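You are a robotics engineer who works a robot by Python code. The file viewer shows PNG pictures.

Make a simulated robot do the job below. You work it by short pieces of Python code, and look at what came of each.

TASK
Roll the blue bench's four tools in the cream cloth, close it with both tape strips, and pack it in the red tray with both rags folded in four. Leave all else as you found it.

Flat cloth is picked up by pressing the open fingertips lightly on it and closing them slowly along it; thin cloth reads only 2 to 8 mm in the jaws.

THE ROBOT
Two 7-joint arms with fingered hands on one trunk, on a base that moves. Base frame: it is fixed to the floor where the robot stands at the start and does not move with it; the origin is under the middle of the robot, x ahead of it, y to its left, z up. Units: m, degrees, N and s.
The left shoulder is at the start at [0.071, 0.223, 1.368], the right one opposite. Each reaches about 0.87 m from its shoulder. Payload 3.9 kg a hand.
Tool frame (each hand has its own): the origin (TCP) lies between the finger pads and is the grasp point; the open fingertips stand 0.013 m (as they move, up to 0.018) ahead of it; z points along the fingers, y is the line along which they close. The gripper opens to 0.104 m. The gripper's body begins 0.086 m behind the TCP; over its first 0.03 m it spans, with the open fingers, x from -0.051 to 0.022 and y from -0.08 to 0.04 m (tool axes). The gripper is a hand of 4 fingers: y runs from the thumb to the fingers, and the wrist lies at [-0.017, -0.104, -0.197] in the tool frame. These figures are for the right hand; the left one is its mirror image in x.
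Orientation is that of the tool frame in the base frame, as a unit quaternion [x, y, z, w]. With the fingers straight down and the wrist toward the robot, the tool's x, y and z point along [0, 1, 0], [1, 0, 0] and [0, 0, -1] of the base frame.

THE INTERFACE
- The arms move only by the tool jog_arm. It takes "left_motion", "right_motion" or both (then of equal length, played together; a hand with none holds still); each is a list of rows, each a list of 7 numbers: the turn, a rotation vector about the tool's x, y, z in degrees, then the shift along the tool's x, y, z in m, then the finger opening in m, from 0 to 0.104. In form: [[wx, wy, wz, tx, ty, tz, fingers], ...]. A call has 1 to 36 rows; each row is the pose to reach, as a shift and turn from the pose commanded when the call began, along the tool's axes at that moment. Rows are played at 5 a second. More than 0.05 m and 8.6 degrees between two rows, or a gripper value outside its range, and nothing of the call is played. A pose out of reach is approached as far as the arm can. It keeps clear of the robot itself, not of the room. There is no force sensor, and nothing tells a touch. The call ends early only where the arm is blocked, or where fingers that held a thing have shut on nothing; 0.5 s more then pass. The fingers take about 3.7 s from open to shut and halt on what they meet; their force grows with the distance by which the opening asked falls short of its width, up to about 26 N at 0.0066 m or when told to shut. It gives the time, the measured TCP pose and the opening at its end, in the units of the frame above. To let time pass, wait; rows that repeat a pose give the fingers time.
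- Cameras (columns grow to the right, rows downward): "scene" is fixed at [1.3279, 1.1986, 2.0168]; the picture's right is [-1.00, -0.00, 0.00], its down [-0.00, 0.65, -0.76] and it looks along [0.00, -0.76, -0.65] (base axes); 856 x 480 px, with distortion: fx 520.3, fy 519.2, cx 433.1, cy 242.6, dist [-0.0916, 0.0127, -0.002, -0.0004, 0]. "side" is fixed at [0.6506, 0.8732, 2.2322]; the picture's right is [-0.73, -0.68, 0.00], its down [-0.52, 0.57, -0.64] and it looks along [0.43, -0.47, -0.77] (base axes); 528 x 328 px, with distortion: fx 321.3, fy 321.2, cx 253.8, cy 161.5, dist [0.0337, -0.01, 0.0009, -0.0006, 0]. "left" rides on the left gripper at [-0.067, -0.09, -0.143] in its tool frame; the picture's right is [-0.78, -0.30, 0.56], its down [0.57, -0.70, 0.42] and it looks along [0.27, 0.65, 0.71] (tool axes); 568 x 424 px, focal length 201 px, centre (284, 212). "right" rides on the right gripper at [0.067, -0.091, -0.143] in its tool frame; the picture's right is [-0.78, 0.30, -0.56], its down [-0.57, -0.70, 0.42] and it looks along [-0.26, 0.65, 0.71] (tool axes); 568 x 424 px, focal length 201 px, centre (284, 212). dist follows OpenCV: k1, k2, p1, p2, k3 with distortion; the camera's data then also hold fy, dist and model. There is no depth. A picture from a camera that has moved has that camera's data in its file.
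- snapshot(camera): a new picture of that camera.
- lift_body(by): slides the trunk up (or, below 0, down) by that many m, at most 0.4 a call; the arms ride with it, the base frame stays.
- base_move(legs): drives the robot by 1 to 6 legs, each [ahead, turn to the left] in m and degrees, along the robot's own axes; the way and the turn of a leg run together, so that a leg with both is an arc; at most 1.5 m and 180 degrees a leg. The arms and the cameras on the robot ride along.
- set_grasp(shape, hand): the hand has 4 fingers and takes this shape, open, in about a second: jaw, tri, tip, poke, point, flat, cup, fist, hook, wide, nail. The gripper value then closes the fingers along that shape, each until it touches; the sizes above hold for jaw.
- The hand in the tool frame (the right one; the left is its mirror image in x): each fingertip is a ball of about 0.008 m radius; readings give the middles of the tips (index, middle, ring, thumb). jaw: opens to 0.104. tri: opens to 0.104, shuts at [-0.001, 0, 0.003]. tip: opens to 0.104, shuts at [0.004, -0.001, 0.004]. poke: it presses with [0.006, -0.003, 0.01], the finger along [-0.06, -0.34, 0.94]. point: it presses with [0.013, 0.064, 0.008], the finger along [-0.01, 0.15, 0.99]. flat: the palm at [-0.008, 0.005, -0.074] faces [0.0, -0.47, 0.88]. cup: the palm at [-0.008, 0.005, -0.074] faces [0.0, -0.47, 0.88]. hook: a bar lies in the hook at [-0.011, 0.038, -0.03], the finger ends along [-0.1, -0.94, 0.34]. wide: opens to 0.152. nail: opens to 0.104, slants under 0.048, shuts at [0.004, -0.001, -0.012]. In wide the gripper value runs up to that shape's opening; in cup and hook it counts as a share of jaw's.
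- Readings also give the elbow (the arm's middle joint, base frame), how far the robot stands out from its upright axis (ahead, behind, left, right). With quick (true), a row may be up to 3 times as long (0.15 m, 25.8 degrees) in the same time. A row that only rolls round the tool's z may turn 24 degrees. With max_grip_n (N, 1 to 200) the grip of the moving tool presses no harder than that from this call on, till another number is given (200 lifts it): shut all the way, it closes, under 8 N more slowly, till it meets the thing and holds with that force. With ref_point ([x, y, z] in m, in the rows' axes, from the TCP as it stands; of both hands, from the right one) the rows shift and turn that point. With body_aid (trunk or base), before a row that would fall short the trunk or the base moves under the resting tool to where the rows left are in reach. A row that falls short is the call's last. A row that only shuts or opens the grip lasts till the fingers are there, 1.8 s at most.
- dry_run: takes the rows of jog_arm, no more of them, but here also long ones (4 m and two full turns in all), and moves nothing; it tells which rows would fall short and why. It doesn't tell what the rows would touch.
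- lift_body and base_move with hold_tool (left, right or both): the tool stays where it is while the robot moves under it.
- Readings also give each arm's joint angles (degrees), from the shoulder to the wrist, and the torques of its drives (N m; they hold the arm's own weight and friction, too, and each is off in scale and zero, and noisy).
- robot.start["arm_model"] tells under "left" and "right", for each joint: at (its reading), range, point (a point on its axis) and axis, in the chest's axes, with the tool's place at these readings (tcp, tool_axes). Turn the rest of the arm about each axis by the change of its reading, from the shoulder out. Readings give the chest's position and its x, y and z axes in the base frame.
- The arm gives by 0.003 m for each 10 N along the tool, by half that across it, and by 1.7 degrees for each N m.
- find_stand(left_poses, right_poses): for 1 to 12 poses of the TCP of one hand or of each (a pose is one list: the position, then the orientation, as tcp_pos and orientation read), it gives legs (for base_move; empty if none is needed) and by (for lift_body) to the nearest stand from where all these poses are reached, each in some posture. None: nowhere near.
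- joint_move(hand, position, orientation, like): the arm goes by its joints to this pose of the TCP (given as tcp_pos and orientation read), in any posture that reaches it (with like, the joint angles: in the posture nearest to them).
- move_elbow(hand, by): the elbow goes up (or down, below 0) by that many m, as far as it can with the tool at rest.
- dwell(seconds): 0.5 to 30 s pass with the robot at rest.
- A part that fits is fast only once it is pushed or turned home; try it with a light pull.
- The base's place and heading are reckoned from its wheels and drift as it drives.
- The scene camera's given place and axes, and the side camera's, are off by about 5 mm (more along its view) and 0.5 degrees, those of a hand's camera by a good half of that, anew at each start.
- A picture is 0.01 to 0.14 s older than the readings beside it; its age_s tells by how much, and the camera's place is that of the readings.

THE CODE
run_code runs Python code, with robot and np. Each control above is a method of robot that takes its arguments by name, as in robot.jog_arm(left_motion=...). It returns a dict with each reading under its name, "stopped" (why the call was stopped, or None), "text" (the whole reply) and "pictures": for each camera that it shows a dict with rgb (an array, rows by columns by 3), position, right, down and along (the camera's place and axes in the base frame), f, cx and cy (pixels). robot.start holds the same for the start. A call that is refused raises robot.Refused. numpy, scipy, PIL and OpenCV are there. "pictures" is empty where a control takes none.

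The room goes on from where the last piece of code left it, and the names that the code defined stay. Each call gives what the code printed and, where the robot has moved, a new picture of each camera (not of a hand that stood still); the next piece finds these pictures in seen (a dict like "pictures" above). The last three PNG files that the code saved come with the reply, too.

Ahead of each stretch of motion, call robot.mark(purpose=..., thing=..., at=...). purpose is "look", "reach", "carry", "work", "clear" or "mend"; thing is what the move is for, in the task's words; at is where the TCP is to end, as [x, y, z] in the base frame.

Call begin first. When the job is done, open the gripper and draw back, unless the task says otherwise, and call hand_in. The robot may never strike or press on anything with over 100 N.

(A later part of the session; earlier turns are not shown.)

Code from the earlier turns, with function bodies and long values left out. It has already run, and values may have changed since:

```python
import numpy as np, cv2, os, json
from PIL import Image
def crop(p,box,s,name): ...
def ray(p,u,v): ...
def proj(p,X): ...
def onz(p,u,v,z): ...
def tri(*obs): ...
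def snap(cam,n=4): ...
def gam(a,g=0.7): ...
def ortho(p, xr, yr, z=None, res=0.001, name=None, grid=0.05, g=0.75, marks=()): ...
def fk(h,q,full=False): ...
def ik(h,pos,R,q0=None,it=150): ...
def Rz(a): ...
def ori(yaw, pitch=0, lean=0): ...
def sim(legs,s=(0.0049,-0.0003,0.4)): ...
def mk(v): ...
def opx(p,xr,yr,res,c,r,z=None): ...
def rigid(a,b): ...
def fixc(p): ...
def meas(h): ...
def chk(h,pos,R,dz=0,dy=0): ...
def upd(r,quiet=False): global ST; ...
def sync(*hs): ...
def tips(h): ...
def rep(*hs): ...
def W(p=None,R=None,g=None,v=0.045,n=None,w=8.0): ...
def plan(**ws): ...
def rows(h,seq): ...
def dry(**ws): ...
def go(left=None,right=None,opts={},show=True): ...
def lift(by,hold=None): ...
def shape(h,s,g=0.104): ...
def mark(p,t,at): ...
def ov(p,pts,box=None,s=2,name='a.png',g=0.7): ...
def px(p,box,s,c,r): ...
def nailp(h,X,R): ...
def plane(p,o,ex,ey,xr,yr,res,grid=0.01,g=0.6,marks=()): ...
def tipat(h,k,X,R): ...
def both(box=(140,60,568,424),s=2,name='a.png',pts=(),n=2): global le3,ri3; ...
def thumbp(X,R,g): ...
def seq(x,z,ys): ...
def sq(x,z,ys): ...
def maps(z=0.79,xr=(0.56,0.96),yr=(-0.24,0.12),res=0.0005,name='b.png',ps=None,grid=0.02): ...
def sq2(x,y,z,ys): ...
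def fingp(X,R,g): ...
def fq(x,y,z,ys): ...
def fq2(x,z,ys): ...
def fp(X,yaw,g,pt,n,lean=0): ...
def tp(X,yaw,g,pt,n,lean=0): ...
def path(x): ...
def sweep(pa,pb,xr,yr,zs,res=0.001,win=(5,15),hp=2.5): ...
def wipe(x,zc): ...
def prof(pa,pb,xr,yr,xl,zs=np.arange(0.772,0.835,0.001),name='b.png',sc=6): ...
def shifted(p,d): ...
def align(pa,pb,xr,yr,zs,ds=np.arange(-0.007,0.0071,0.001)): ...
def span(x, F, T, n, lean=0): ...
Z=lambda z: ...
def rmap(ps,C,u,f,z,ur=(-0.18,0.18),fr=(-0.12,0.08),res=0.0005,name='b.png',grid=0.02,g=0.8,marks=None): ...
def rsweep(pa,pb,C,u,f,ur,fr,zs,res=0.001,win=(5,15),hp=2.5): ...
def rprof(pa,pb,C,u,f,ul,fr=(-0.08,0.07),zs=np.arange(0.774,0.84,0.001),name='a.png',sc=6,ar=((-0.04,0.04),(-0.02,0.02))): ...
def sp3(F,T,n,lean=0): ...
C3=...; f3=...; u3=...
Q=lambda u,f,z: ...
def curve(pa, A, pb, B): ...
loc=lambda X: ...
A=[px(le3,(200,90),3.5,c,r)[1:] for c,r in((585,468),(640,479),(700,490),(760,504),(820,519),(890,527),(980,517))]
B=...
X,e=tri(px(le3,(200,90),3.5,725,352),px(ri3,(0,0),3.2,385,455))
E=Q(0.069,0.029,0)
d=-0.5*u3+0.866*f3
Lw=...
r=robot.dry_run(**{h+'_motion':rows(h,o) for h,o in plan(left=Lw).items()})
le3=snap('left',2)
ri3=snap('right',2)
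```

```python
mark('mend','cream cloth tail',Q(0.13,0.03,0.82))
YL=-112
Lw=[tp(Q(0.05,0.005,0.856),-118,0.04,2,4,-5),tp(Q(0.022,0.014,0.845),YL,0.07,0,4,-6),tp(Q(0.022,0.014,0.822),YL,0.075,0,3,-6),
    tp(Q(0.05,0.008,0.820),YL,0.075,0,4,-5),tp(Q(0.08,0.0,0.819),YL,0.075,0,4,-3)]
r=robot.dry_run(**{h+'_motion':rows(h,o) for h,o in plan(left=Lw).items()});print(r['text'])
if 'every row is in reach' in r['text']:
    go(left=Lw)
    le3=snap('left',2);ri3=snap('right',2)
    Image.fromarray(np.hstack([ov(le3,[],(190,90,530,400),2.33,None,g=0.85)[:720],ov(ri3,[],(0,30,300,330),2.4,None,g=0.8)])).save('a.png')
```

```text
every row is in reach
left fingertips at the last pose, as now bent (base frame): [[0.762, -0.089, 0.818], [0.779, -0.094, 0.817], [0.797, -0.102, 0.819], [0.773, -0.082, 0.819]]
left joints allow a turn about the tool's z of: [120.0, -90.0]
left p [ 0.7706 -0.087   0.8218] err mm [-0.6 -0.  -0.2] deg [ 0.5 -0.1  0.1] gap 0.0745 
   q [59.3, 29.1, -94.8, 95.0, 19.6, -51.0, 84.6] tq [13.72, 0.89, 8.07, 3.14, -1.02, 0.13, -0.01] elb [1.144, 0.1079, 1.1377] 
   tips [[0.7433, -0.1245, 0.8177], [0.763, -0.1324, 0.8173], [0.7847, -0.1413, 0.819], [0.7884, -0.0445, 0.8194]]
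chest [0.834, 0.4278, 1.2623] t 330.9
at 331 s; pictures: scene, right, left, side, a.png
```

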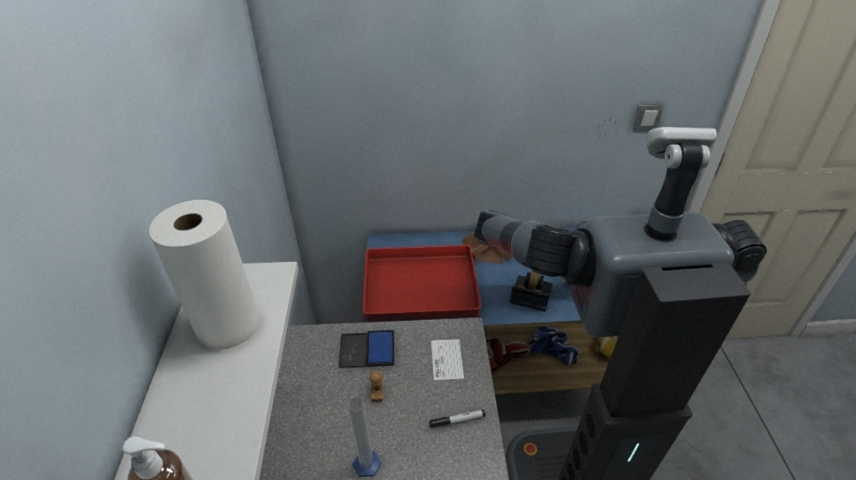

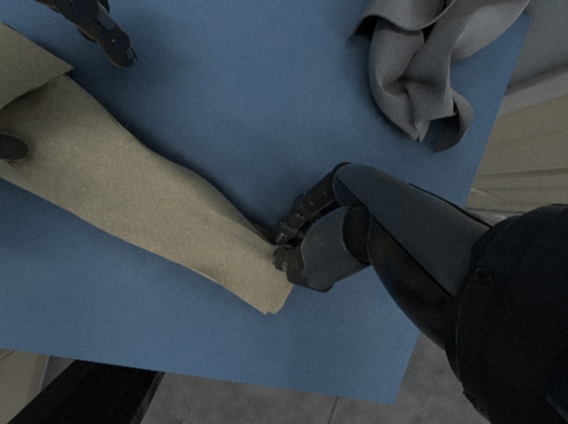

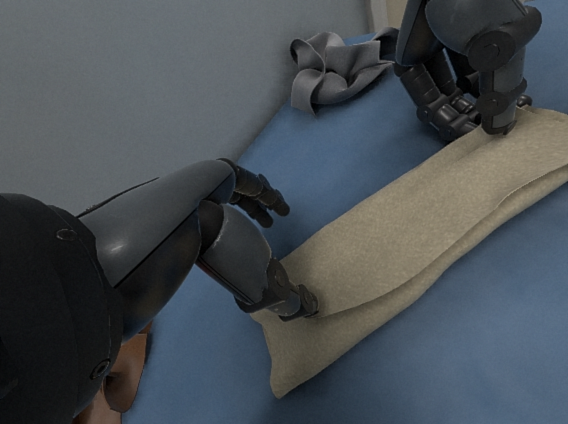

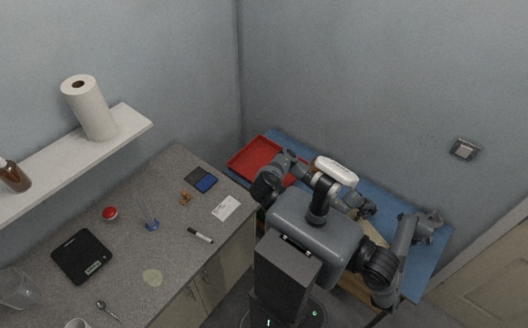

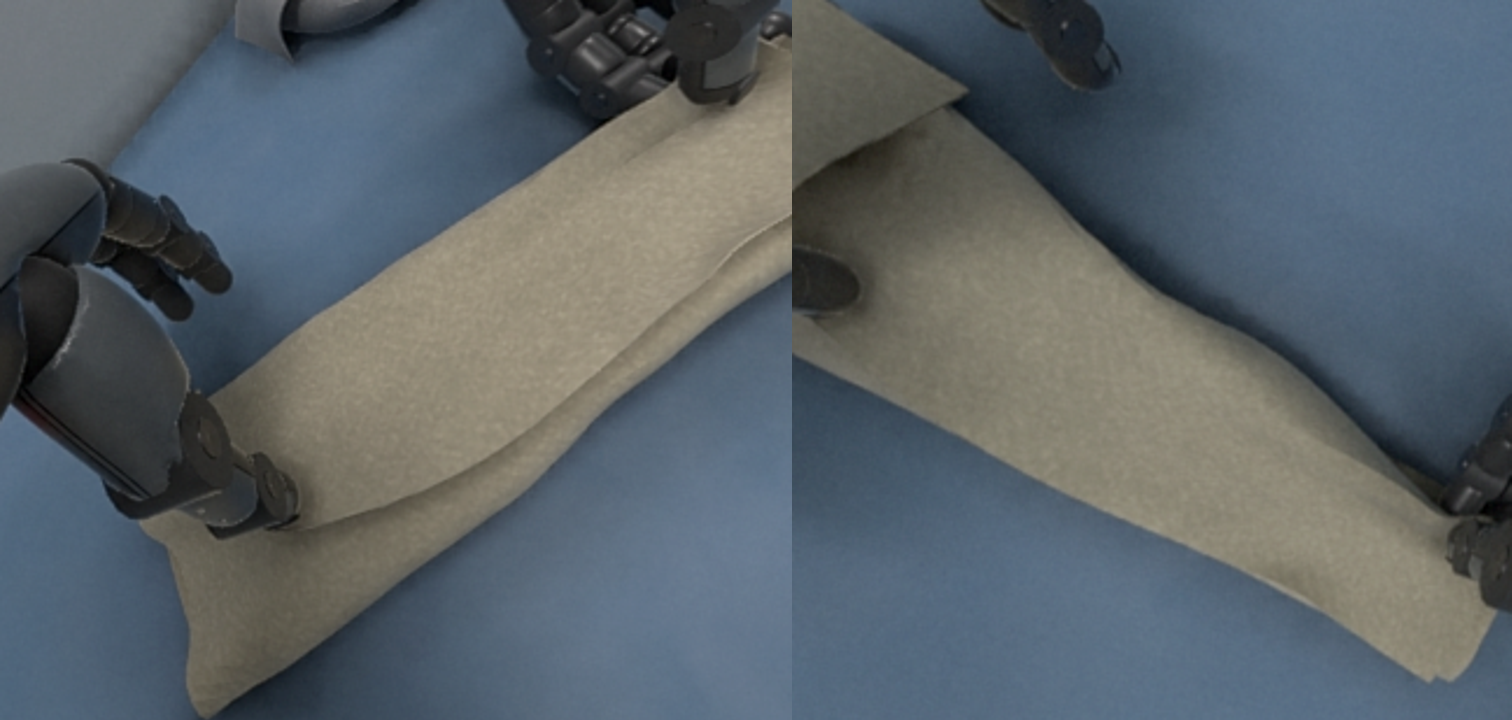

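```python
go(left=[tp(Q(0.105,-0.002,0.817),YL,0.075,0,3,-2),tp(Q(0.13,-0.006,0.814),YL,0.075,0,3,0),tp(Q(0.148,-0.014,0.812),YL,0.075,2,3,0)])
rep('right')
le3=snap('left',2);ri3=snap('right',2)
ov(le3,[],(190,90,568,424),3,'a.png',g=0.85)
rmap((le3,ri3),C3,u3,f3,0.81,fr=(-0.06,0.10),name='c.png')
```

```text
left joints allow a turn about the tool's z of: [140.0, -140.0]
left p [ 0.8392 -0.0944  0.8168] err mm [-0.9  0.1  0.2] deg [ 0.1 -0.1 -0. ] gap 0.0745 
   q [56.9, 39.0, -95.9, 99.9, 13.0, -48.3, 84.7] tq [13.14, 1.68, 7.93, 3.0, -0.97, 0.26, 0.01] elb [1.1921, 0.1262, 1.1469] 
   tips [[0.812, -0.1321, 0.8139], [0.8317, -0.14, 0.8147], [0.8533, -0.1487, 0.8177], [0.8572, -0.0521, 0.8126]]
chest [0.834, 0.4282, 1.2627] t 333.4
right p [ 0.5935 -0.021   0.803 ] err mm [0.5 0.  0. ] deg [-0.2 -0.1  0. ] gap 0.0047 
   q [4.7, 17.9, -6.6, 98.4, 25.7, -101.9, 32.4] tq [10.46, 3.97, 2.84, 7.46, -0.72, 0.04, -0.02] elb [0.5329, 0.2879, 0.9901] 
   tips [[0.5998, -0.0282, 0.795], [0.5829, -0.0222, 0.7946], [0.565, -0.0142, 0.7972], [0.594, -0.018, 0.8051]]
chest [0.834, 0.4282, 1.2627] t 333.4
at 333 s; pictures: scene, left, side, a.png, c.png
```

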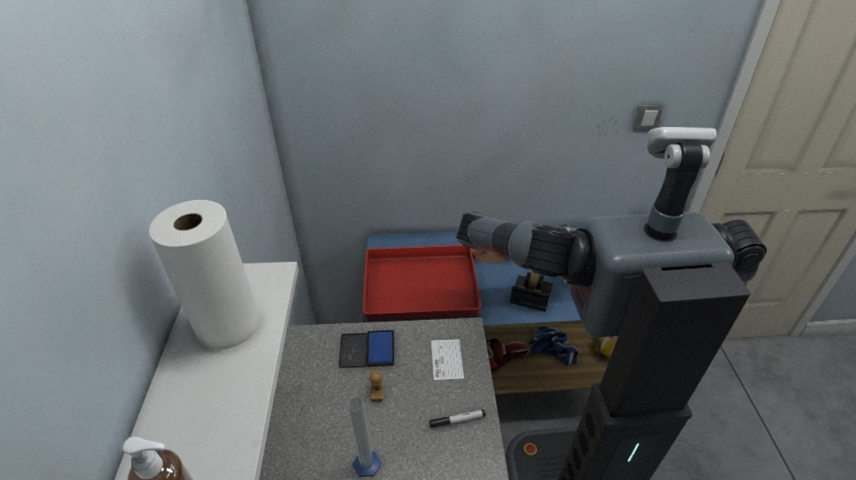

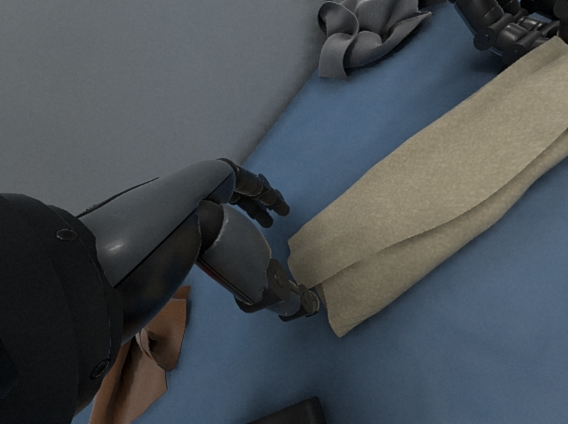

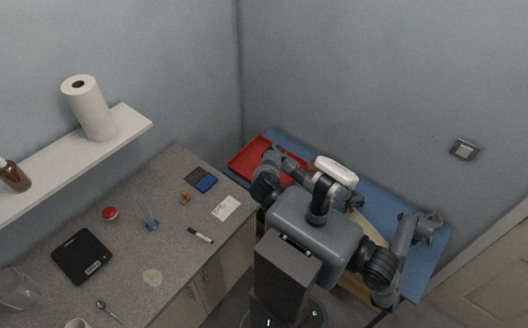

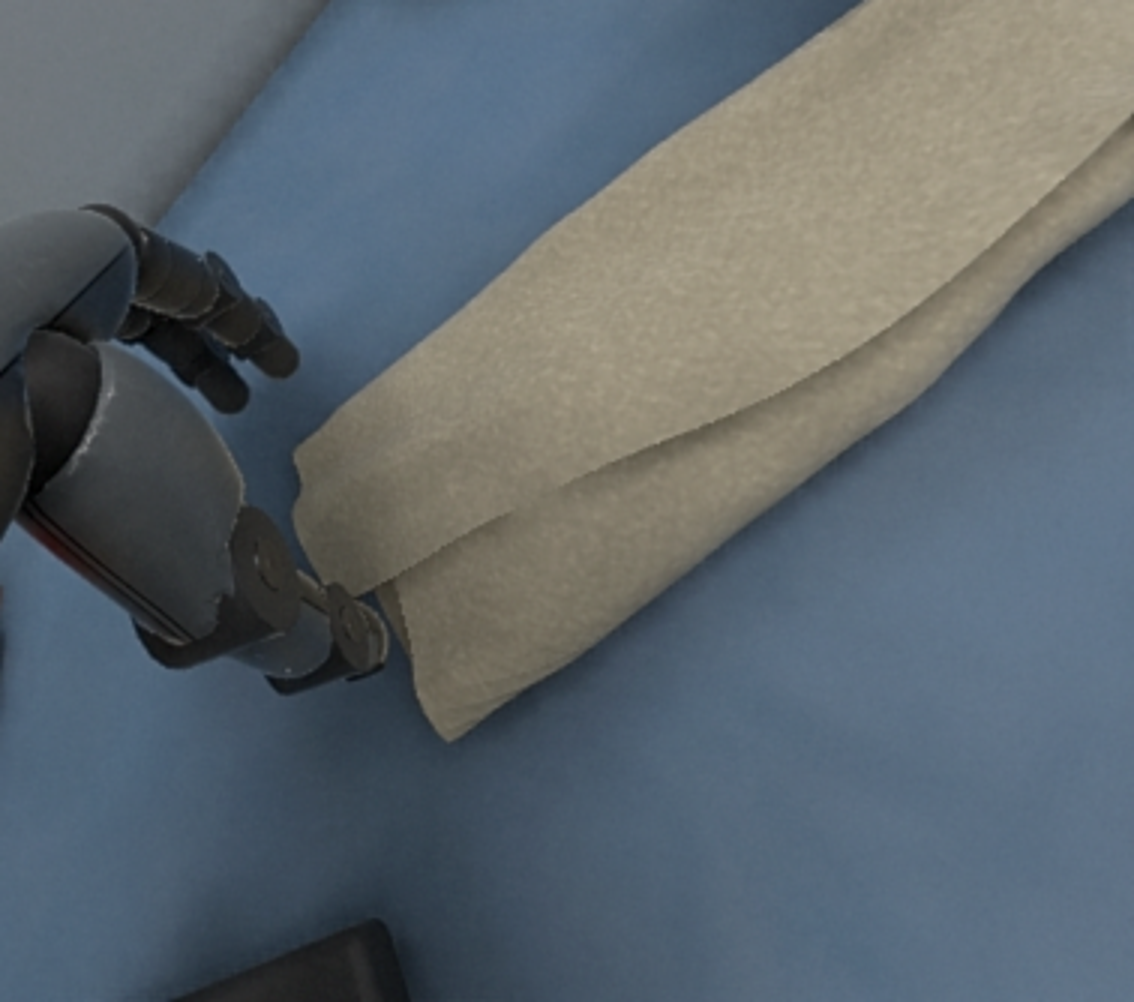

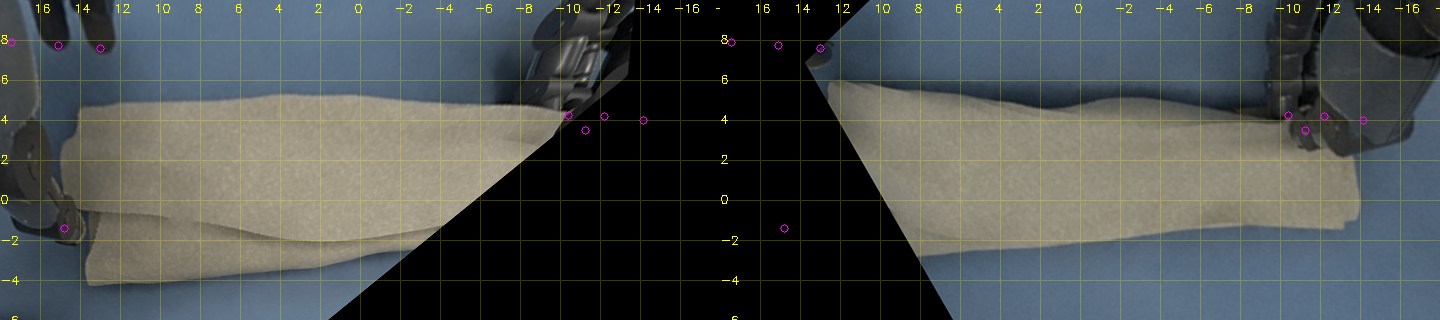

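```python
mark('reach','tape strip',(0.90,0.10,0.96))
Rw=[sp3(Q(-0.114,0.044,0.792),Q(-0.114,0.018,0.818),5,5),sp3(Q(-0.114,0.060,0.793),Q(-0.114,0.012,0.825),3,3),sp3(Q(-0.112,0.068,0.825),Q(-0.112,0.012,0.85),3,0),W((0.62,0.02,0.875),ori(-70,8),0.03,n=5)]
Lw=[tp(Q(0.152,-0.02,0.86),YL,0.07,4,5),W((0.86,-0.03,0.91),ori(-108,8),0.06,n=3),W((0.87,0.02,0.94),ori(-106,10),0.05,n=3),W((0.885,0.07,0.955),ori(-104,10),0.04,n=5)]
r=robot.dry_run(**{h+'_motion':rows(h,o) for h,o in plan(left=Lw,right=Rw).items()});print(r['text'])
if 'every row is in reach' in r['text']:
    go(left=Lw,right=Rw)
    le3=snap('left',4);ri3=snap('right',4)
    ov(le3,[],None,2,'a.png',g=0.8);ov(ri3,[],None,2,'b.png',g=0.8)
```

```text
every row is in reach
left fingertips at the last pose, as now bent (base frame): [[0.863, 0.029, 0.959], [0.884, 0.024, 0.959], [0.905, 0.019, 0.962], [0.895, 0.113, 0.944]]
right fingertips at the last pose, as now bent (base frame): [[0.631, 0.014, 0.873], [0.613, 0.009, 0.873], [0.593, 0.006, 0.874], [0.618, 0.024, 0.874]]
left joints allow a turn about the tool's z of: [0.0, -70.0]|right joints allow a turn about the tool's z of: [40.0, -280.0]
left p [0.8847 0.0699 0.9558] err mm [-0.3 -0.1  0.8] deg [ 0.3 -0.2 -0.2] gap 0.0392 
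   q [9.4, 44.9, -67.6, 143.9, -16.7, -81.0, 63.0] tq [5.43, 0.42, 3.94, 6.84, -1.32, 0.35, 0.07] elb [1.246, 0.3199, 1.044] 
   tips [[0.8685, 0.0451, 0.9569], [0.8886, 0.0398, 0.9564], [0.9096, 0.0352, 0.9603], [0.8917, 0.0963, 0.9482]]
right p [0.6201 0.0202 0.8754] err mm [0.1 0.2 0.4] deg [-0.4  0.2  0.1] gap 0.0313 
   q [-31.8, 31.2, -14.7, 136.9, 14.0, -51.1, 7.8] tq [1.66, 3.77, 3.46, 8.15, -0.83, 0.69, 0.04] elb [0.4739, 0.476, 1.041] 
   tips [[0.6365, 0.0011, 0.8745], [0.618, -0.0056, 0.8746], [0.5995, -0.0118, 0.8787], [0.6119, 0.0417, 0.8693]]
chest [0.8337, 0.4287, 1.2628] t 337.5
at 337 s; pictures: scene, right, left, side, a.png, b.png
```

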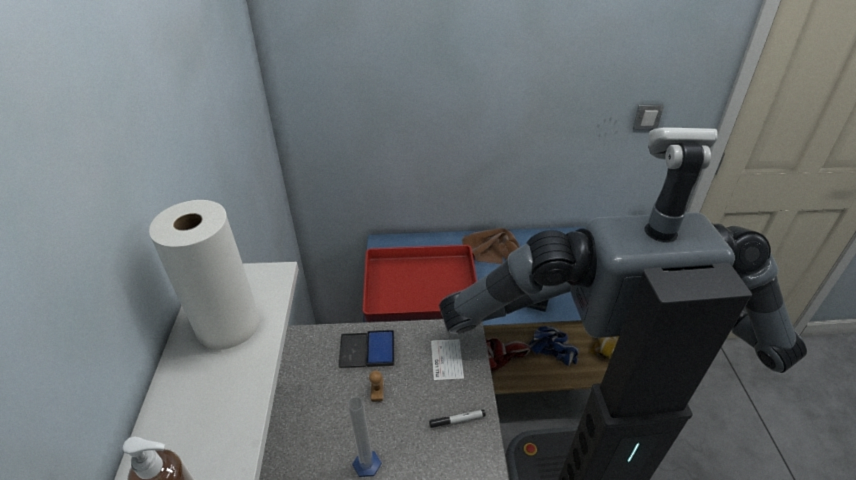

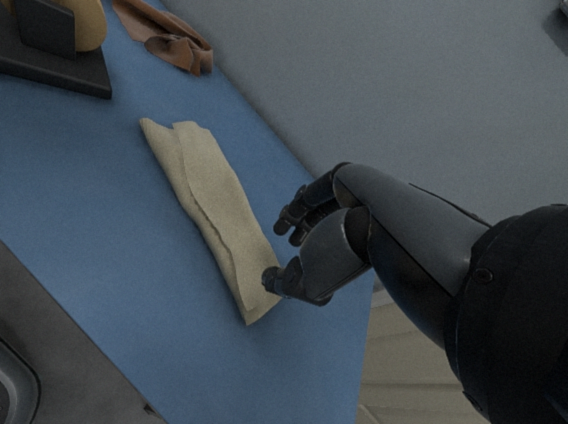

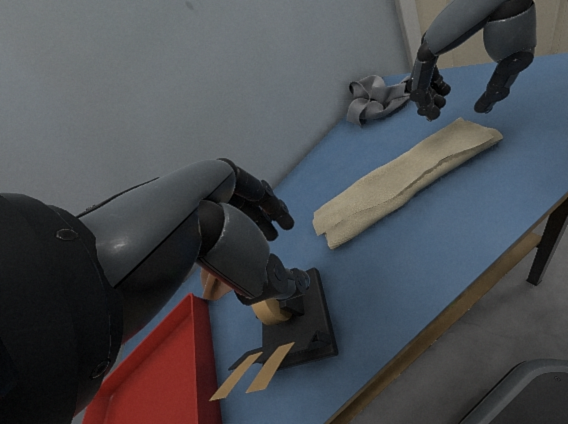

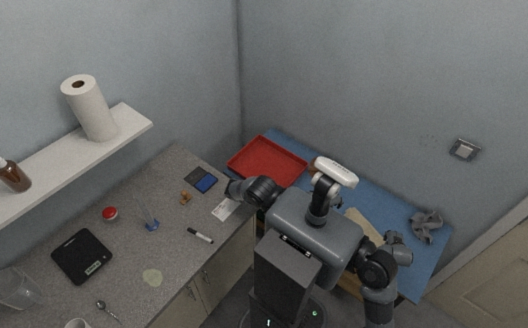

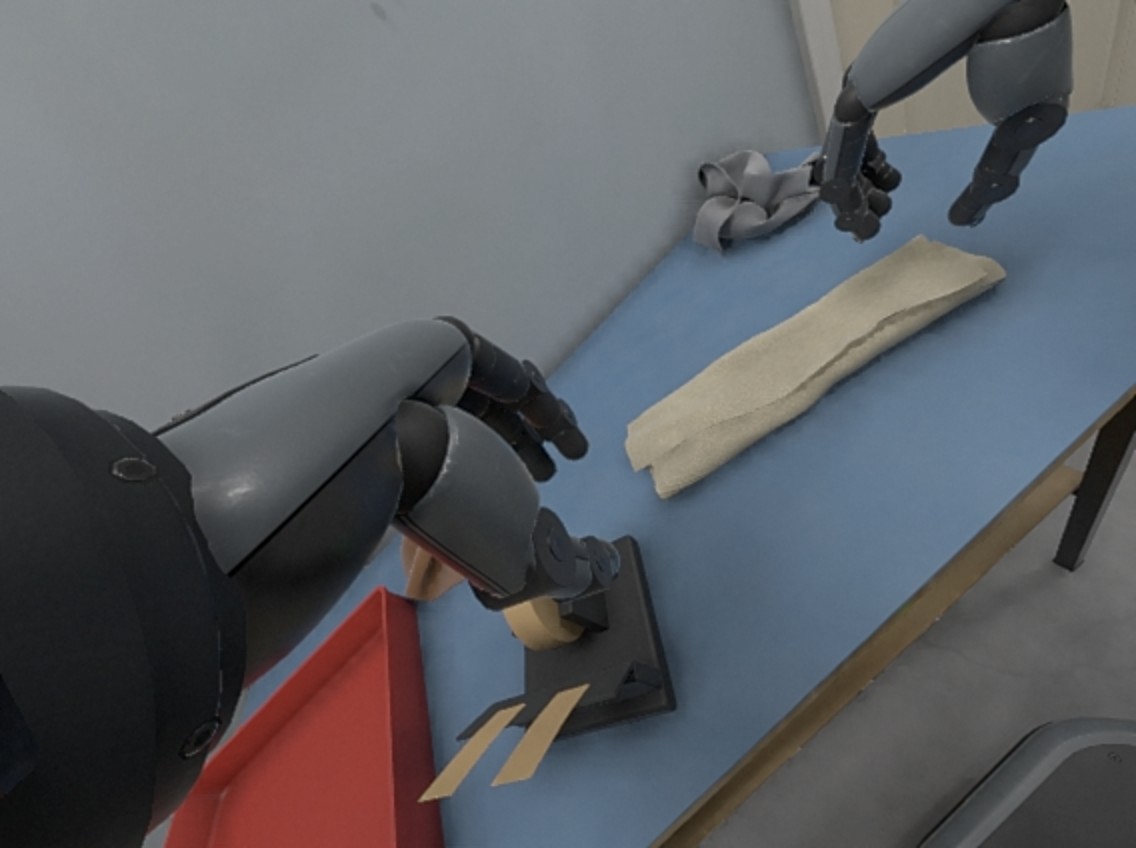

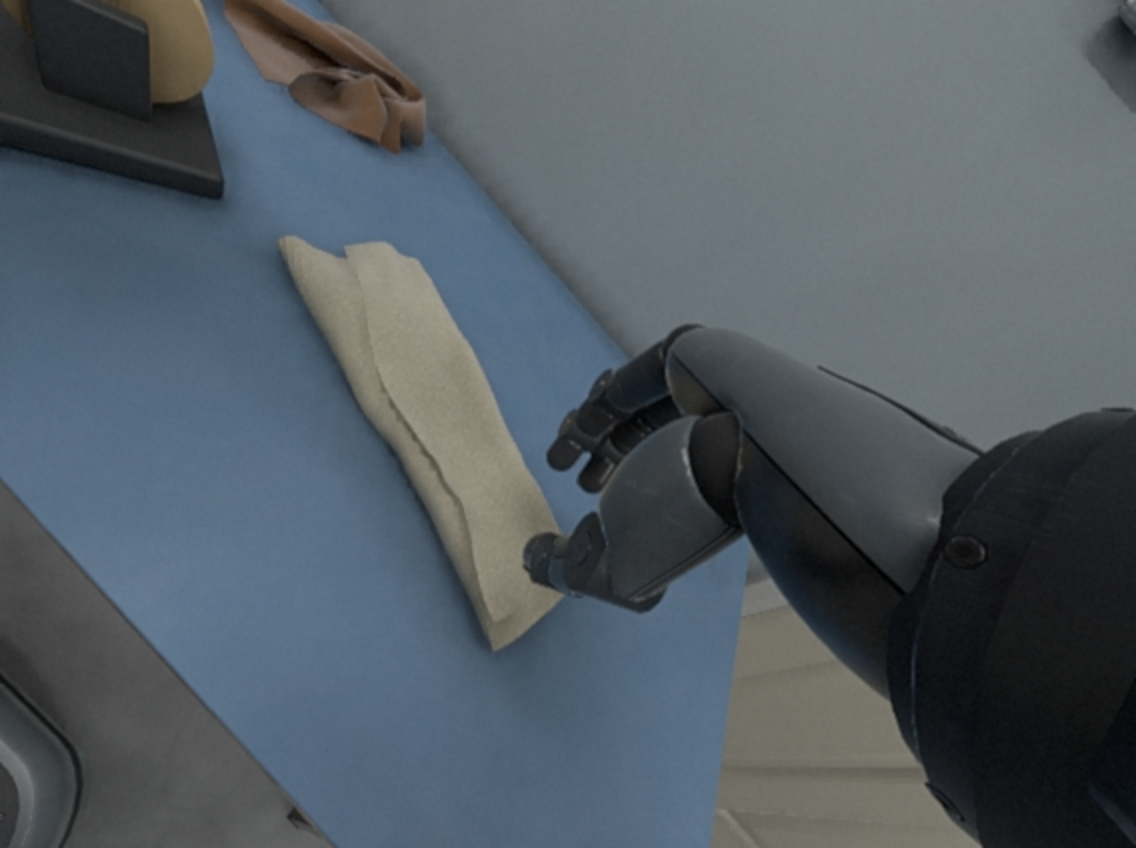

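```python
LT1=snap('left',6);RT1=ri3
ov(LT1,[],(200,320,350,415),8,'a.png',g=0.8)
for dz in(0,0.06,0.10,0.14):
    print(dz)
    for p,R in(((1.0,0.115,0.895),ori(-110,38)),((1.015,0.16,0.95),ori(-110,38)),((1.04,0.105,0.895),ori(-110,38)),((0.97,0.08,0.93),ori(-110,15)),((0.79,-0.015,0.815),ori(-108,50)),((0.67,0.025,0.815),ori(-108,50))):
        print('   ',p,chk('left',p,R,dz))
    print('    R',chk('right',(0.76,-0.08,0.81),ori(-60,-10),dz),chk('right',(0.65,-0.03,0.81),ori(-60,-10),dz))
```

```text
0
    (1.0, 0.115, 0.895) (array([ -37.,   66.,  -33.,  126., -104.,  -29.,  138.]), 0.0, array([1.3 , 0.5 , 1.16]))
    (1.015, 0.16, 0.95) (array([ -61.,   74.,  -14.,  138., -110.,  -30.,  145.]), 0.0, array([1.31, 0.53, 1.24]))
    (1.04, 0.105, 0.895) (array([ -41.,   71.,  -24.,  124., -110.,  -27.,  151.]), 0.0, array([1.32, 0.49, 1.19]))
    (0.97, 0.08, 0.93) (array([ -3.,  74., -61., 141., -31., -45.,  82.]), 0.022, array([1.33, 0.38, 1.16]))
    (0.79, -0.015, 0.815) (array([ 10.,  26., -73.,  83., -92., -51., 125.]), 0.0, array([1.16, 0.31, 1.  ]))
    (0.67, 0.025, 0.815) (array([ 16.,   7., -85.,  69., -83., -63., 118.]), 0.0, array([1.07, 0.29, 0.98]))
    R (array([  8.,  19., -33., 103.,  16., -72.,  12.]), 0.0, array([0.54, 0.27, 0.99])) (array([ -6.,  34., -25., 117.,  25., -68.,   6.]), 0.0, array([0.46, 0.34, 1.01]))
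0.06
    (1.0, 0.115, 0.895) (array([ -21.,   67.,  -52.,  115., -103.,  -39.,  141.]), 0.0, array([1.31, 0.44, 1.2 ]))
    (1.015, 0.16, 0.95) (array([ -47.,   70.,  -29.,  127., -114.,  -33.,  147.]), 0.0, array([1.31, 0.52, 1.26]))
    (1.04, 0.105, 0.895) (array([ -28.,   69.,  -40.,  113., -112.,  -34.,  153.]), 0.0, array([1.31, 0.46, 1.21]))
    (0.97, 0.08, 0.93) (array([ -8.,  67., -59., 135., -33., -43.,  77.]), 0.0, array([1.31, 0.4 , 1.19]))
    (0.79, -0.015, 0.815) (array([ 12.,  20., -74.,  67., -99., -53., 137.]), 0.0, array([1.13, 0.3 , 1.05]))
    (0.67, 0.025, 0.815) (array([ 16.,   1., -86.,  52., -89., -63., 131.]), 0.0, array([1.04, 0.29, 1.04]))
    R (array([  7.,  17., -34.,  94.,  13., -63.,  10.]), 0.0, array([0.55, 0.28, 1.05])) (array([ -6.,  31., -27., 107.,  22., -60.,   3.]), 0.0, array([0.48, 0.35, 1.07]))
0.1
    (1.0, 0.115, 0.895) (array([ -13.,   64.,  -61.,  106., -104.,  -43.,  144.]), 0.0, array([1.31, 0.42, 1.22]))
    (1.015, 0.16, 0.95) (array([ -34.,   71.,  -44.,  119., -111.,  -40.,  146.]), 0.0, array([1.31, 0.48, 1.27]))
    (1.04, 0.105, 0.895) (array([ -18.,   67.,  -51.,  105., -112.,  -39.,  155.]), 0.0, array([1.31, 0.44, 1.23]))
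    (0.97, 0.08, 0.93) (array([ -1.,  67., -68., 127., -40., -41.,  89.]), 0.0, array([1.31, 0.37, 1.22]))
    (0.79, -0.015, 0.815) (array([  13.,   15.,  -76.,   55., -102.,  -56.,  145.]), 0.0, array([1.11, 0.29, 1.09]))
    (0.67, 0.025, 0.815) (array([ 16.,  -6., -87.,  35., -93., -64., 141.]), 0.0, array([1.  , 0.29, 1.09]))
    R (array([  8.,  15., -35.,  86.,  12., -57.,   9.]), 0.0, array([0.56, 0.28, 1.08])) (array([ -5.,  28., -29.,  99.,  21., -54.,   2.]), 0.0, array([0.49, 0.34, 1.1 ]))
0.14
    (1.0, 0.115, 0.895) (array([  -7.,   60.,  -68.,   97., -105.,  -47.,  148.]), 0.0, array([1.3 , 0.4 , 1.24]))
    (1.015, 0.16, 0.95) (array([ -24.,   68.,  -54.,  111., -111.,  -45.,  148.]), 0.0, array([1.31, 0.46, 1.29]))
    (1.04, 0.105, 0.895) (array([ -11.,   63.,  -60.,   96., -112.,  -44.,  157.]), 0.0, array([1.3 , 0.41, 1.25]))
    (0.97, 0.08, 0.93) (array([ -9.,  58., -61., 118., -44., -35.,  85.]), 0.0, array([1.29, 0.41, 1.23]))
    (0.79, -0.015, 0.815) (array([  15.,    8.,  -78.,   38., -106.,  -59.,  155.]), 0.0, array([1.07, 0.28, 1.12]))
    (0.67, 0.025, 0.815) (array([  16.,  -20.,  -78.,    6., -109.,  -65.,  158.]), 0.005, array([0.93, 0.29, 1.15]))
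    R (array([  9.,  12., -35.,  77.,  12., -50.,   8.]), 0.0, array([0.57, 0.28, 1.12])) (array([ -4.,  26., -30.,  91.,  21., -48.,   0.]), 0.0, array([0.5 , 0.34, 1.14]))
at 337 s; pictures: a.png
```

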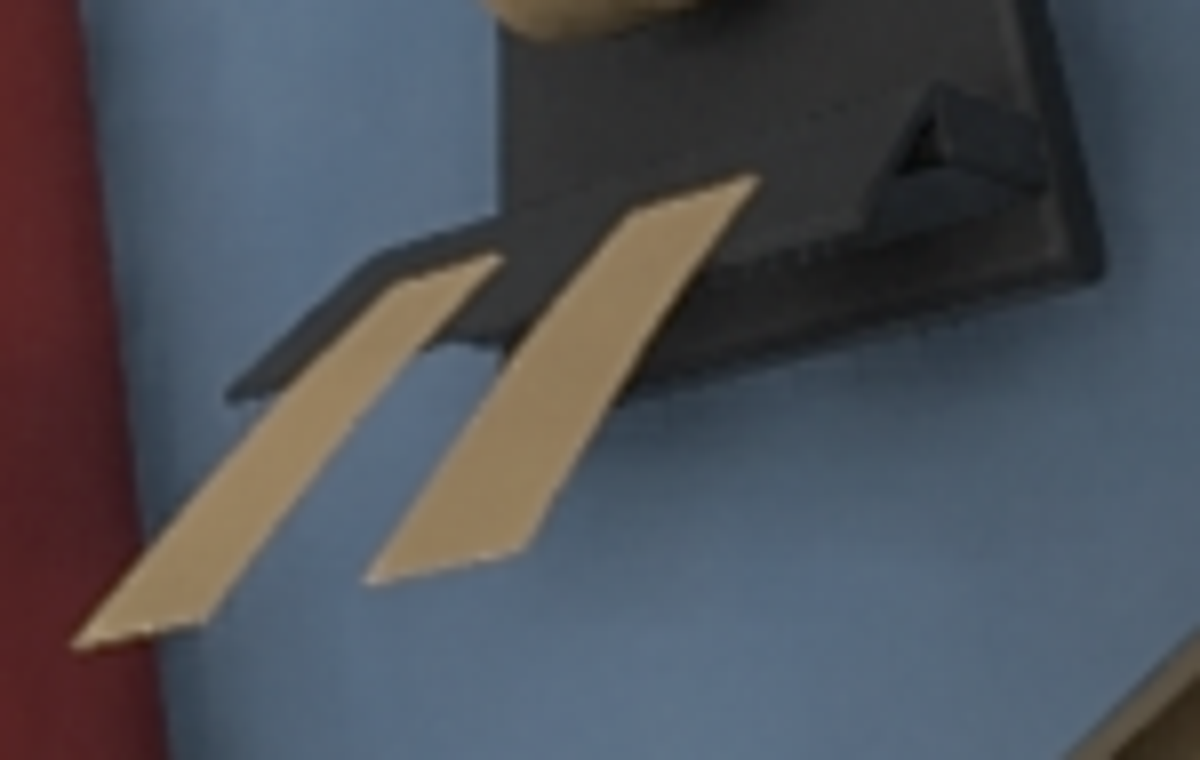

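```python
lift(0.06)
mark('reach','tape strip',(1.0,0.155,0.965))
Lw=[W((0.95,0.115,0.995),ori(-108,22),0.035),W((1.0,0.15,0.965),ori(-110,34),0.03)]
r=robot.dry_run(**{h+'_motion':rows(h,o) for h,o in plan(left=Lw).items()});print(r['text'])
if 'every row is in reach' in r['text']:
    go(left=Lw)
    LT2=snap('left',6);RT2=snap('right',4)
    ov(LT2,[],None,2,'a.png',g=0.8);ov(RT2,[],None,2,'b.png',g=0.8)
```

```text
left hand would fall short: row 1, 2, 3, 4 (row 1: the arm would meet the robot's body; short by 0.032 m and 5.0 degrees; another posture of the arm reaches the last pose; with body_aid the robot looks for a place from which the rows are in reach)
left fingertips at the last pose, as now bent (base frame): [[0.983, 0.129, 0.978], [1.001, 0.123, 0.978], [1.022, 0.118, 0.982], [1.007, 0.171, 0.947]]
at 339 s; pictures: scene, right, left, side
```

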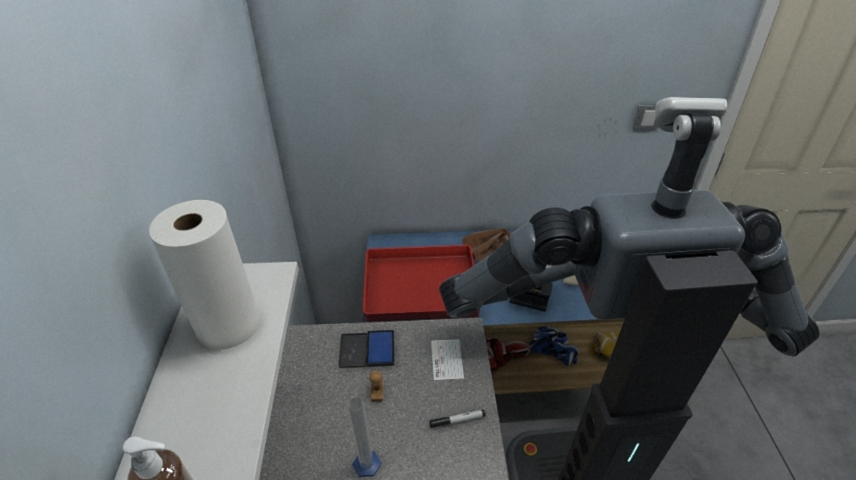

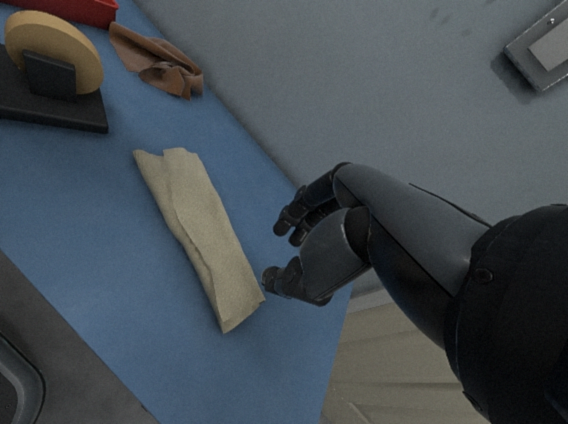

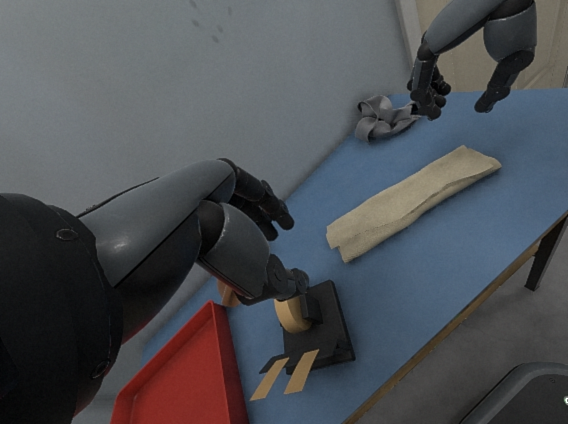

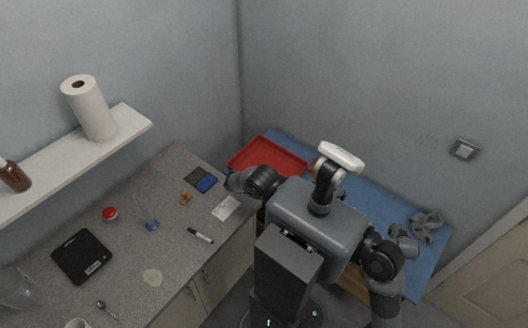

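```python
LT2=snap('left',6)
ov(LT2,[],(235,335,345,410),10,'a.png',g=0.8)
def quad(p,seed,box):
    im=p['rgb'].astype(float);x0,y0,x1,y1=box;c=cv2.resize(im[y0:y1,x0:x1],None,fx=8,fy=8,interpolation=cv2.INTER_CUBIC)
    ref=im[seed[1],seed[0]];m=((c[...,1]>0.72*ref[1])&(c[...,0]>1.25*c[...,2])&(c[...,0]<1.6*c[...,1])).astype(np.uint8)
    n,l=cv2.connectedComponents(m);k=l[(seed[1]-y0)*8+4,(seed[0]-x0)*8+4];ct=cv2.findContours((l==k).astype(np.uint8),cv2.RETR_EXTERNAL,cv2.CHAIN_APPROX_NONE)[0][0]
    for e in np.arange(2,40,1):
        a=cv2.approxPolyDP(ct,e,True)
        if len(a)<=4: break
    a=a[:,0].astype(float);return (a+0.5)/8-0.5+[x0,y0]
for p,seeds,box in((LT1,((267,368),(236,376)),(200,320,350,415)),(LT2,((302,372),(270,378)),(235,335,345,410))):
    for s in seeds: print(quad(p,s,box).round(1).tolist())
```

```text
[[293.7, 341.8], [277.6, 347.1], [247.1, 391.4], [265.6, 386.7]]
[[261.7, 351.6], [248.3, 355.7], [209.1, 400.1], [225.7, 395.9]]
[[318.1, 348.8], [303.7, 353.1], [285.1, 392.8], [301.7, 388.8]]
[[288.2, 357.1], [275.6, 360.7], [251.1, 399.6], [264.8, 396.2]]
at 339 s; pictures: a.png
```

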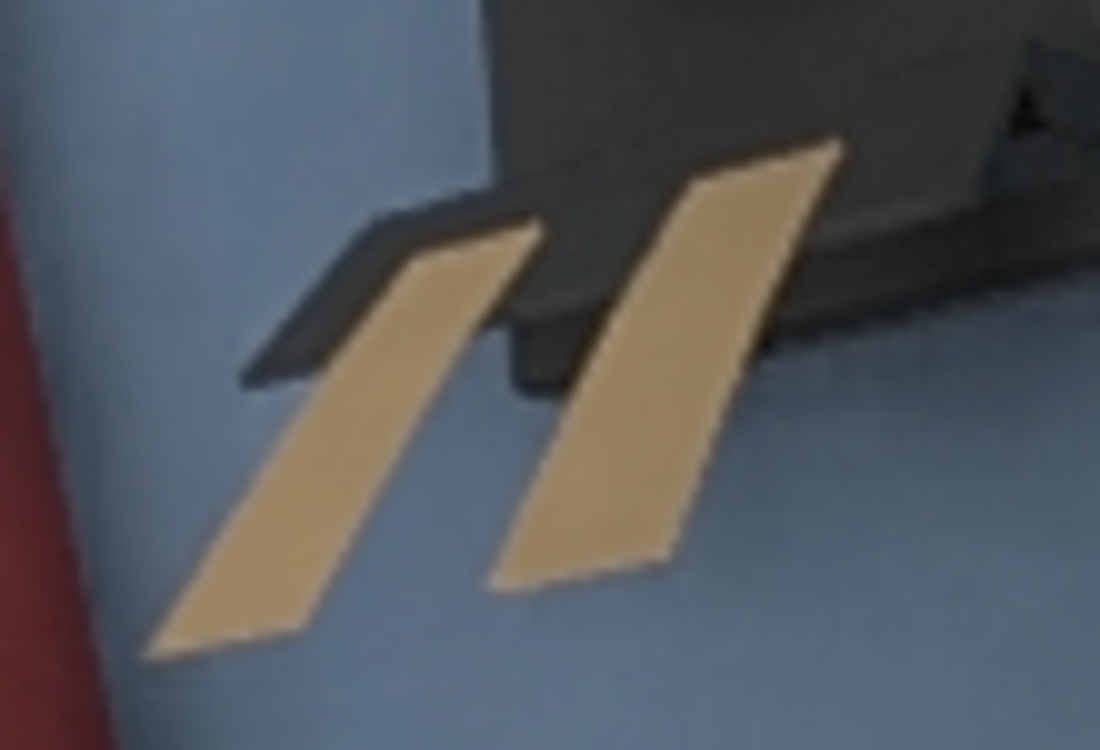

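```python
S=[]
for s1,s2 in(((267,368),(302,372)),((236,376),(270,378))):
    a=quad(LT1,s1,(200,320,350,415));b=quad(LT2,s2,(235,335,345,410))
    P=np.array([tri((LT1,*x),(LT2,*y))[0] for x,y in zip(a,b)]);print(P,[tri((LT1,*x),(LT2,*y))[1][0] for x,y in zip(a,b)])
    root=P[:2].mean(0);tip=P[2:].mean(0);d=tip-root;print('root',root,'tip',tip,'len',np.linalg.norm(d),'elev',np.degrees(np.arcsin(d[2]/np.linalg.norm(d))),'yaw',np.degrees(np.arctan2(-d[1],-d[0])),'w',np.linalg.norm(P[0]-P[1]),np.linalg.norm(P[2]-P[3]));S.append((root,tip))
def test(left=None,right=None):
    o=plan(left=left,right=right);r=robot.dry_run(**{h+'_motion':rows(h,x) for h,x in o.items()});ok='every row is in reach' in r['text']
    print('ok' if ok else r['text'].split('\n')[0]);return ok
for mid in([W((0.885,0.08,0.96),ori(-106,25),0.035),W((0.93,0.15,0.935),ori(-110,40)),W((1.005,0.145,0.93),ori(-110,40))],
           [W((0.90,0.06,0.96),ori(-106,22),0.035),W((0.96,0.10,0.95),ori(-110,38)),W((1.005,0.145,0.935),ori(-110,40))]):
    test(left=mid)
rep('left')
```

```text
[[0.9668 0.0798 0.849 ]
 [0.9865 0.0736 0.8542]
 [1.0014 0.1118 0.9046]
 [0.9818 0.119  0.9029]] [0.0002, 0.0, 0.0003, 0.0003]
root [0.9767 0.0767 0.8516] tip [0.9916 0.1154 0.9038] len 0.06663944027375993 elev 51.4964512297147 yaw -111.12179133598727 w 0.02129718291230091 0.0209497016685203
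[[1.0144 0.0605 0.8484]
 [1.0364 0.0518 0.8485]
 [1.0417 0.0967 0.9124]
 [1.0296 0.1    0.9029]] [0.0003, 0.0003, 0.0001, 0.0002]
root [1.0254 0.0561 0.8485] tip [1.0356 0.0983 0.9077] len 0.07342031394648217 elev 53.7375750441623 yaw -103.65225069487838 w 0.023657979626333286 0.015733721746617968
ok
ok
left p [0.8845 0.0698 1.0139] err mm [0. 0. 0.] deg [0. 0. 0.] gap 0.0396 
   q [9.3, 44.8, -67.7, 143.7, -17.0, -80.8, 63.1] tq [5.64, 0.71, 4.44, 7.37, -1.19, 0.38, 0.03] elb [1.2459, 0.3209, 1.1039] 
   tips [[0.8683, 0.045, 1.015], [0.8884, 0.0397, 1.0145], [0.9094, 0.0351, 1.0184], [0.891, 0.0969, 1.006]]
chest [0.8342, 0.4283, 1.3229] t 338.8
at 339 s; pictures: scene, side
```

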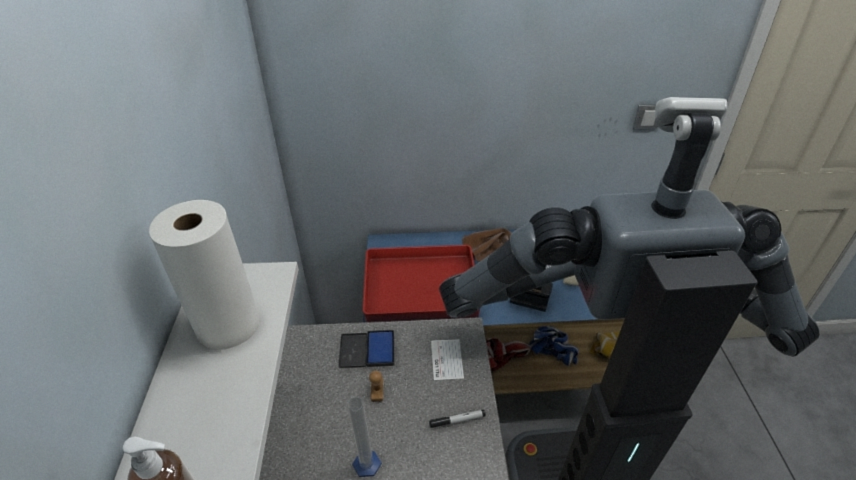

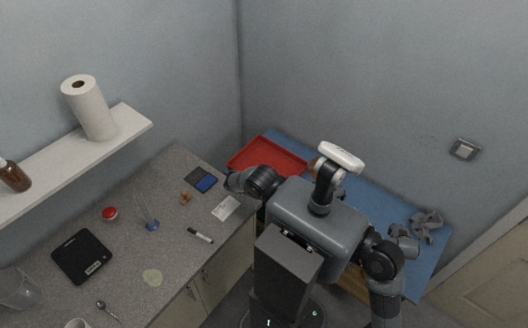

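```python
shape('left','tip');print(tips('left').round(3),meas('left')[0])
RTp=ori(-111,38);dS=-RTp[:,2]
tip2=np.array([1.038,0.098,0.903])
mark('reach','tape strip',tip2)
Lw=[W((0.91,0.06,0.975),ori(-106,22),0.07,n=4),W((0.985,0.10,0.96),ori(-110,36),0.045,n=4),W(tip2+0.035*dS,RTp,0.03,n=4)]
if test(left=Lw):
    go(left=Lw)
    LT3=snap('left',4);ov(LT3,[tip2],(140,100,430,400),3.5,'a.png',g=0.8)
```

```text
[[0.859 0.018 1.022]
 [0.897 0.077 1.056]
 [0.918 0.079 1.065]
 [0.897 0.126 1.004]] [0.8845 0.0696 1.0151]
ok
left joints allow a turn about the tool's z of: [60.0, -180.0]
left p [1.0459 0.1177 0.9321] err mm [ 0.2 -0.4  1.5] deg [-0.3  0.1  0. ] gap 0.0302 
   q [-18.7, 83.3, -53.6, 120.6, -100.8, -44.6, 149.2] tq [1.12, 6.79, 3.72, 4.85, 0.09, -0.82, -0.02] elb [1.3421, 0.418, 1.268] 
   tips [[1.033, 0.1049, 0.9409], [1.0673, 0.1422, 0.9666], [1.0883, 0.1443, 0.9704], [1.0532, 0.1332, 0.9153]]
chest [0.8343, 0.4284, 1.323] t 342.8
at 343 s; pictures: scene, left, side, a.png
```

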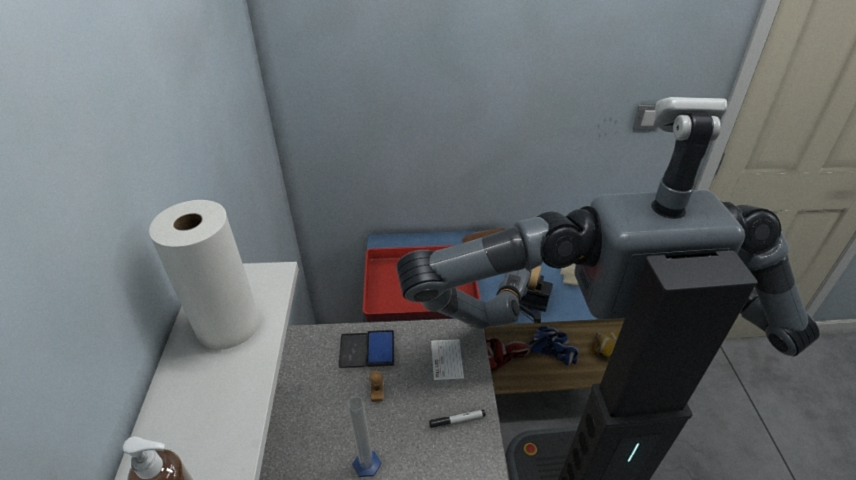

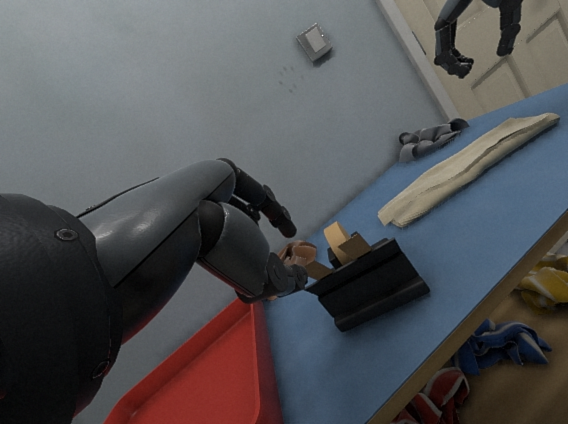

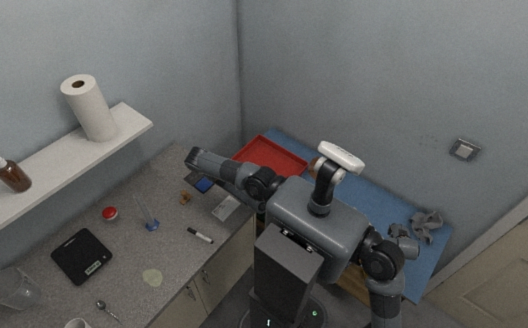

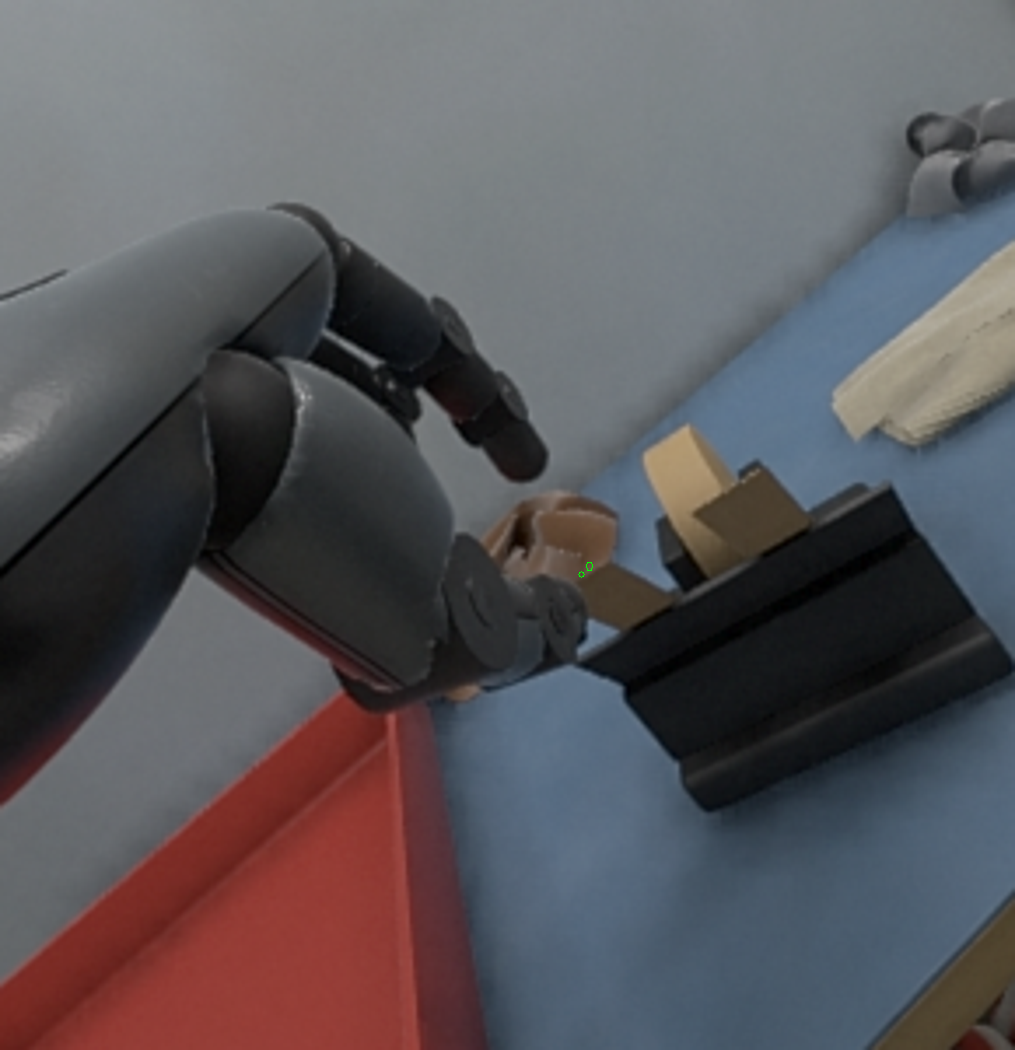

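```python
b=lambda c,r:px(LT3,(140,100),3.5,c,r)
c13=tri((LT1,265.6,388.5),(LT2,301.9,390.3),b(762,462));c12=tri((LT1,245.5,393),(LT2,283.7,393.7),b(692,512));c23=tri((LT1,225.7,397.6),(LT2,265,397.5),b(598,557))
print(c13,c12,c23)
print('ramp edge',tri(b(580,665),px(LT1,(200,320),8,228,400)),tri(b(890,485),px(LT1,(200,320),8,865,230)))
p,R=meas('left');print('tips in tool',((tips('left')-p)@R).round(4))
for c in(c13,c12,c23): print(((c[0]-p)@R).round(4))
```

```text
(array([0.9824, 0.12  , 0.9028]), [0.0003, 0.0003, 0.0001]) (array([1.0047, 0.1111, 0.9021]), [0.0008, 0.0004, 0.0012]) (array([1.0303, 0.1008, 0.9034]), [0.0008, 0.0008, 0.0016])
ramp edge (array([1.0597, 0.0555, 0.8608]), [0.0022, 0.0022]) (array([0.9484, 0.101 , 0.8603]), [0.0004, 0.0004])
tips in tool [[-0.0075  0.0184  0.0034]
 [ 0.0112 -0.0026 -0.046 ]
 [ 0.0301 -0.0076 -0.0549]
 [ 0.0013 -0.0238  0.0026]]
[-0.0601 -0.002   0.0358]
[-0.0361 -0.0022  0.0365]
[-0.0085 -0.0011  0.0358]
at 343 s; pictures: none, as the robot has not moved
```

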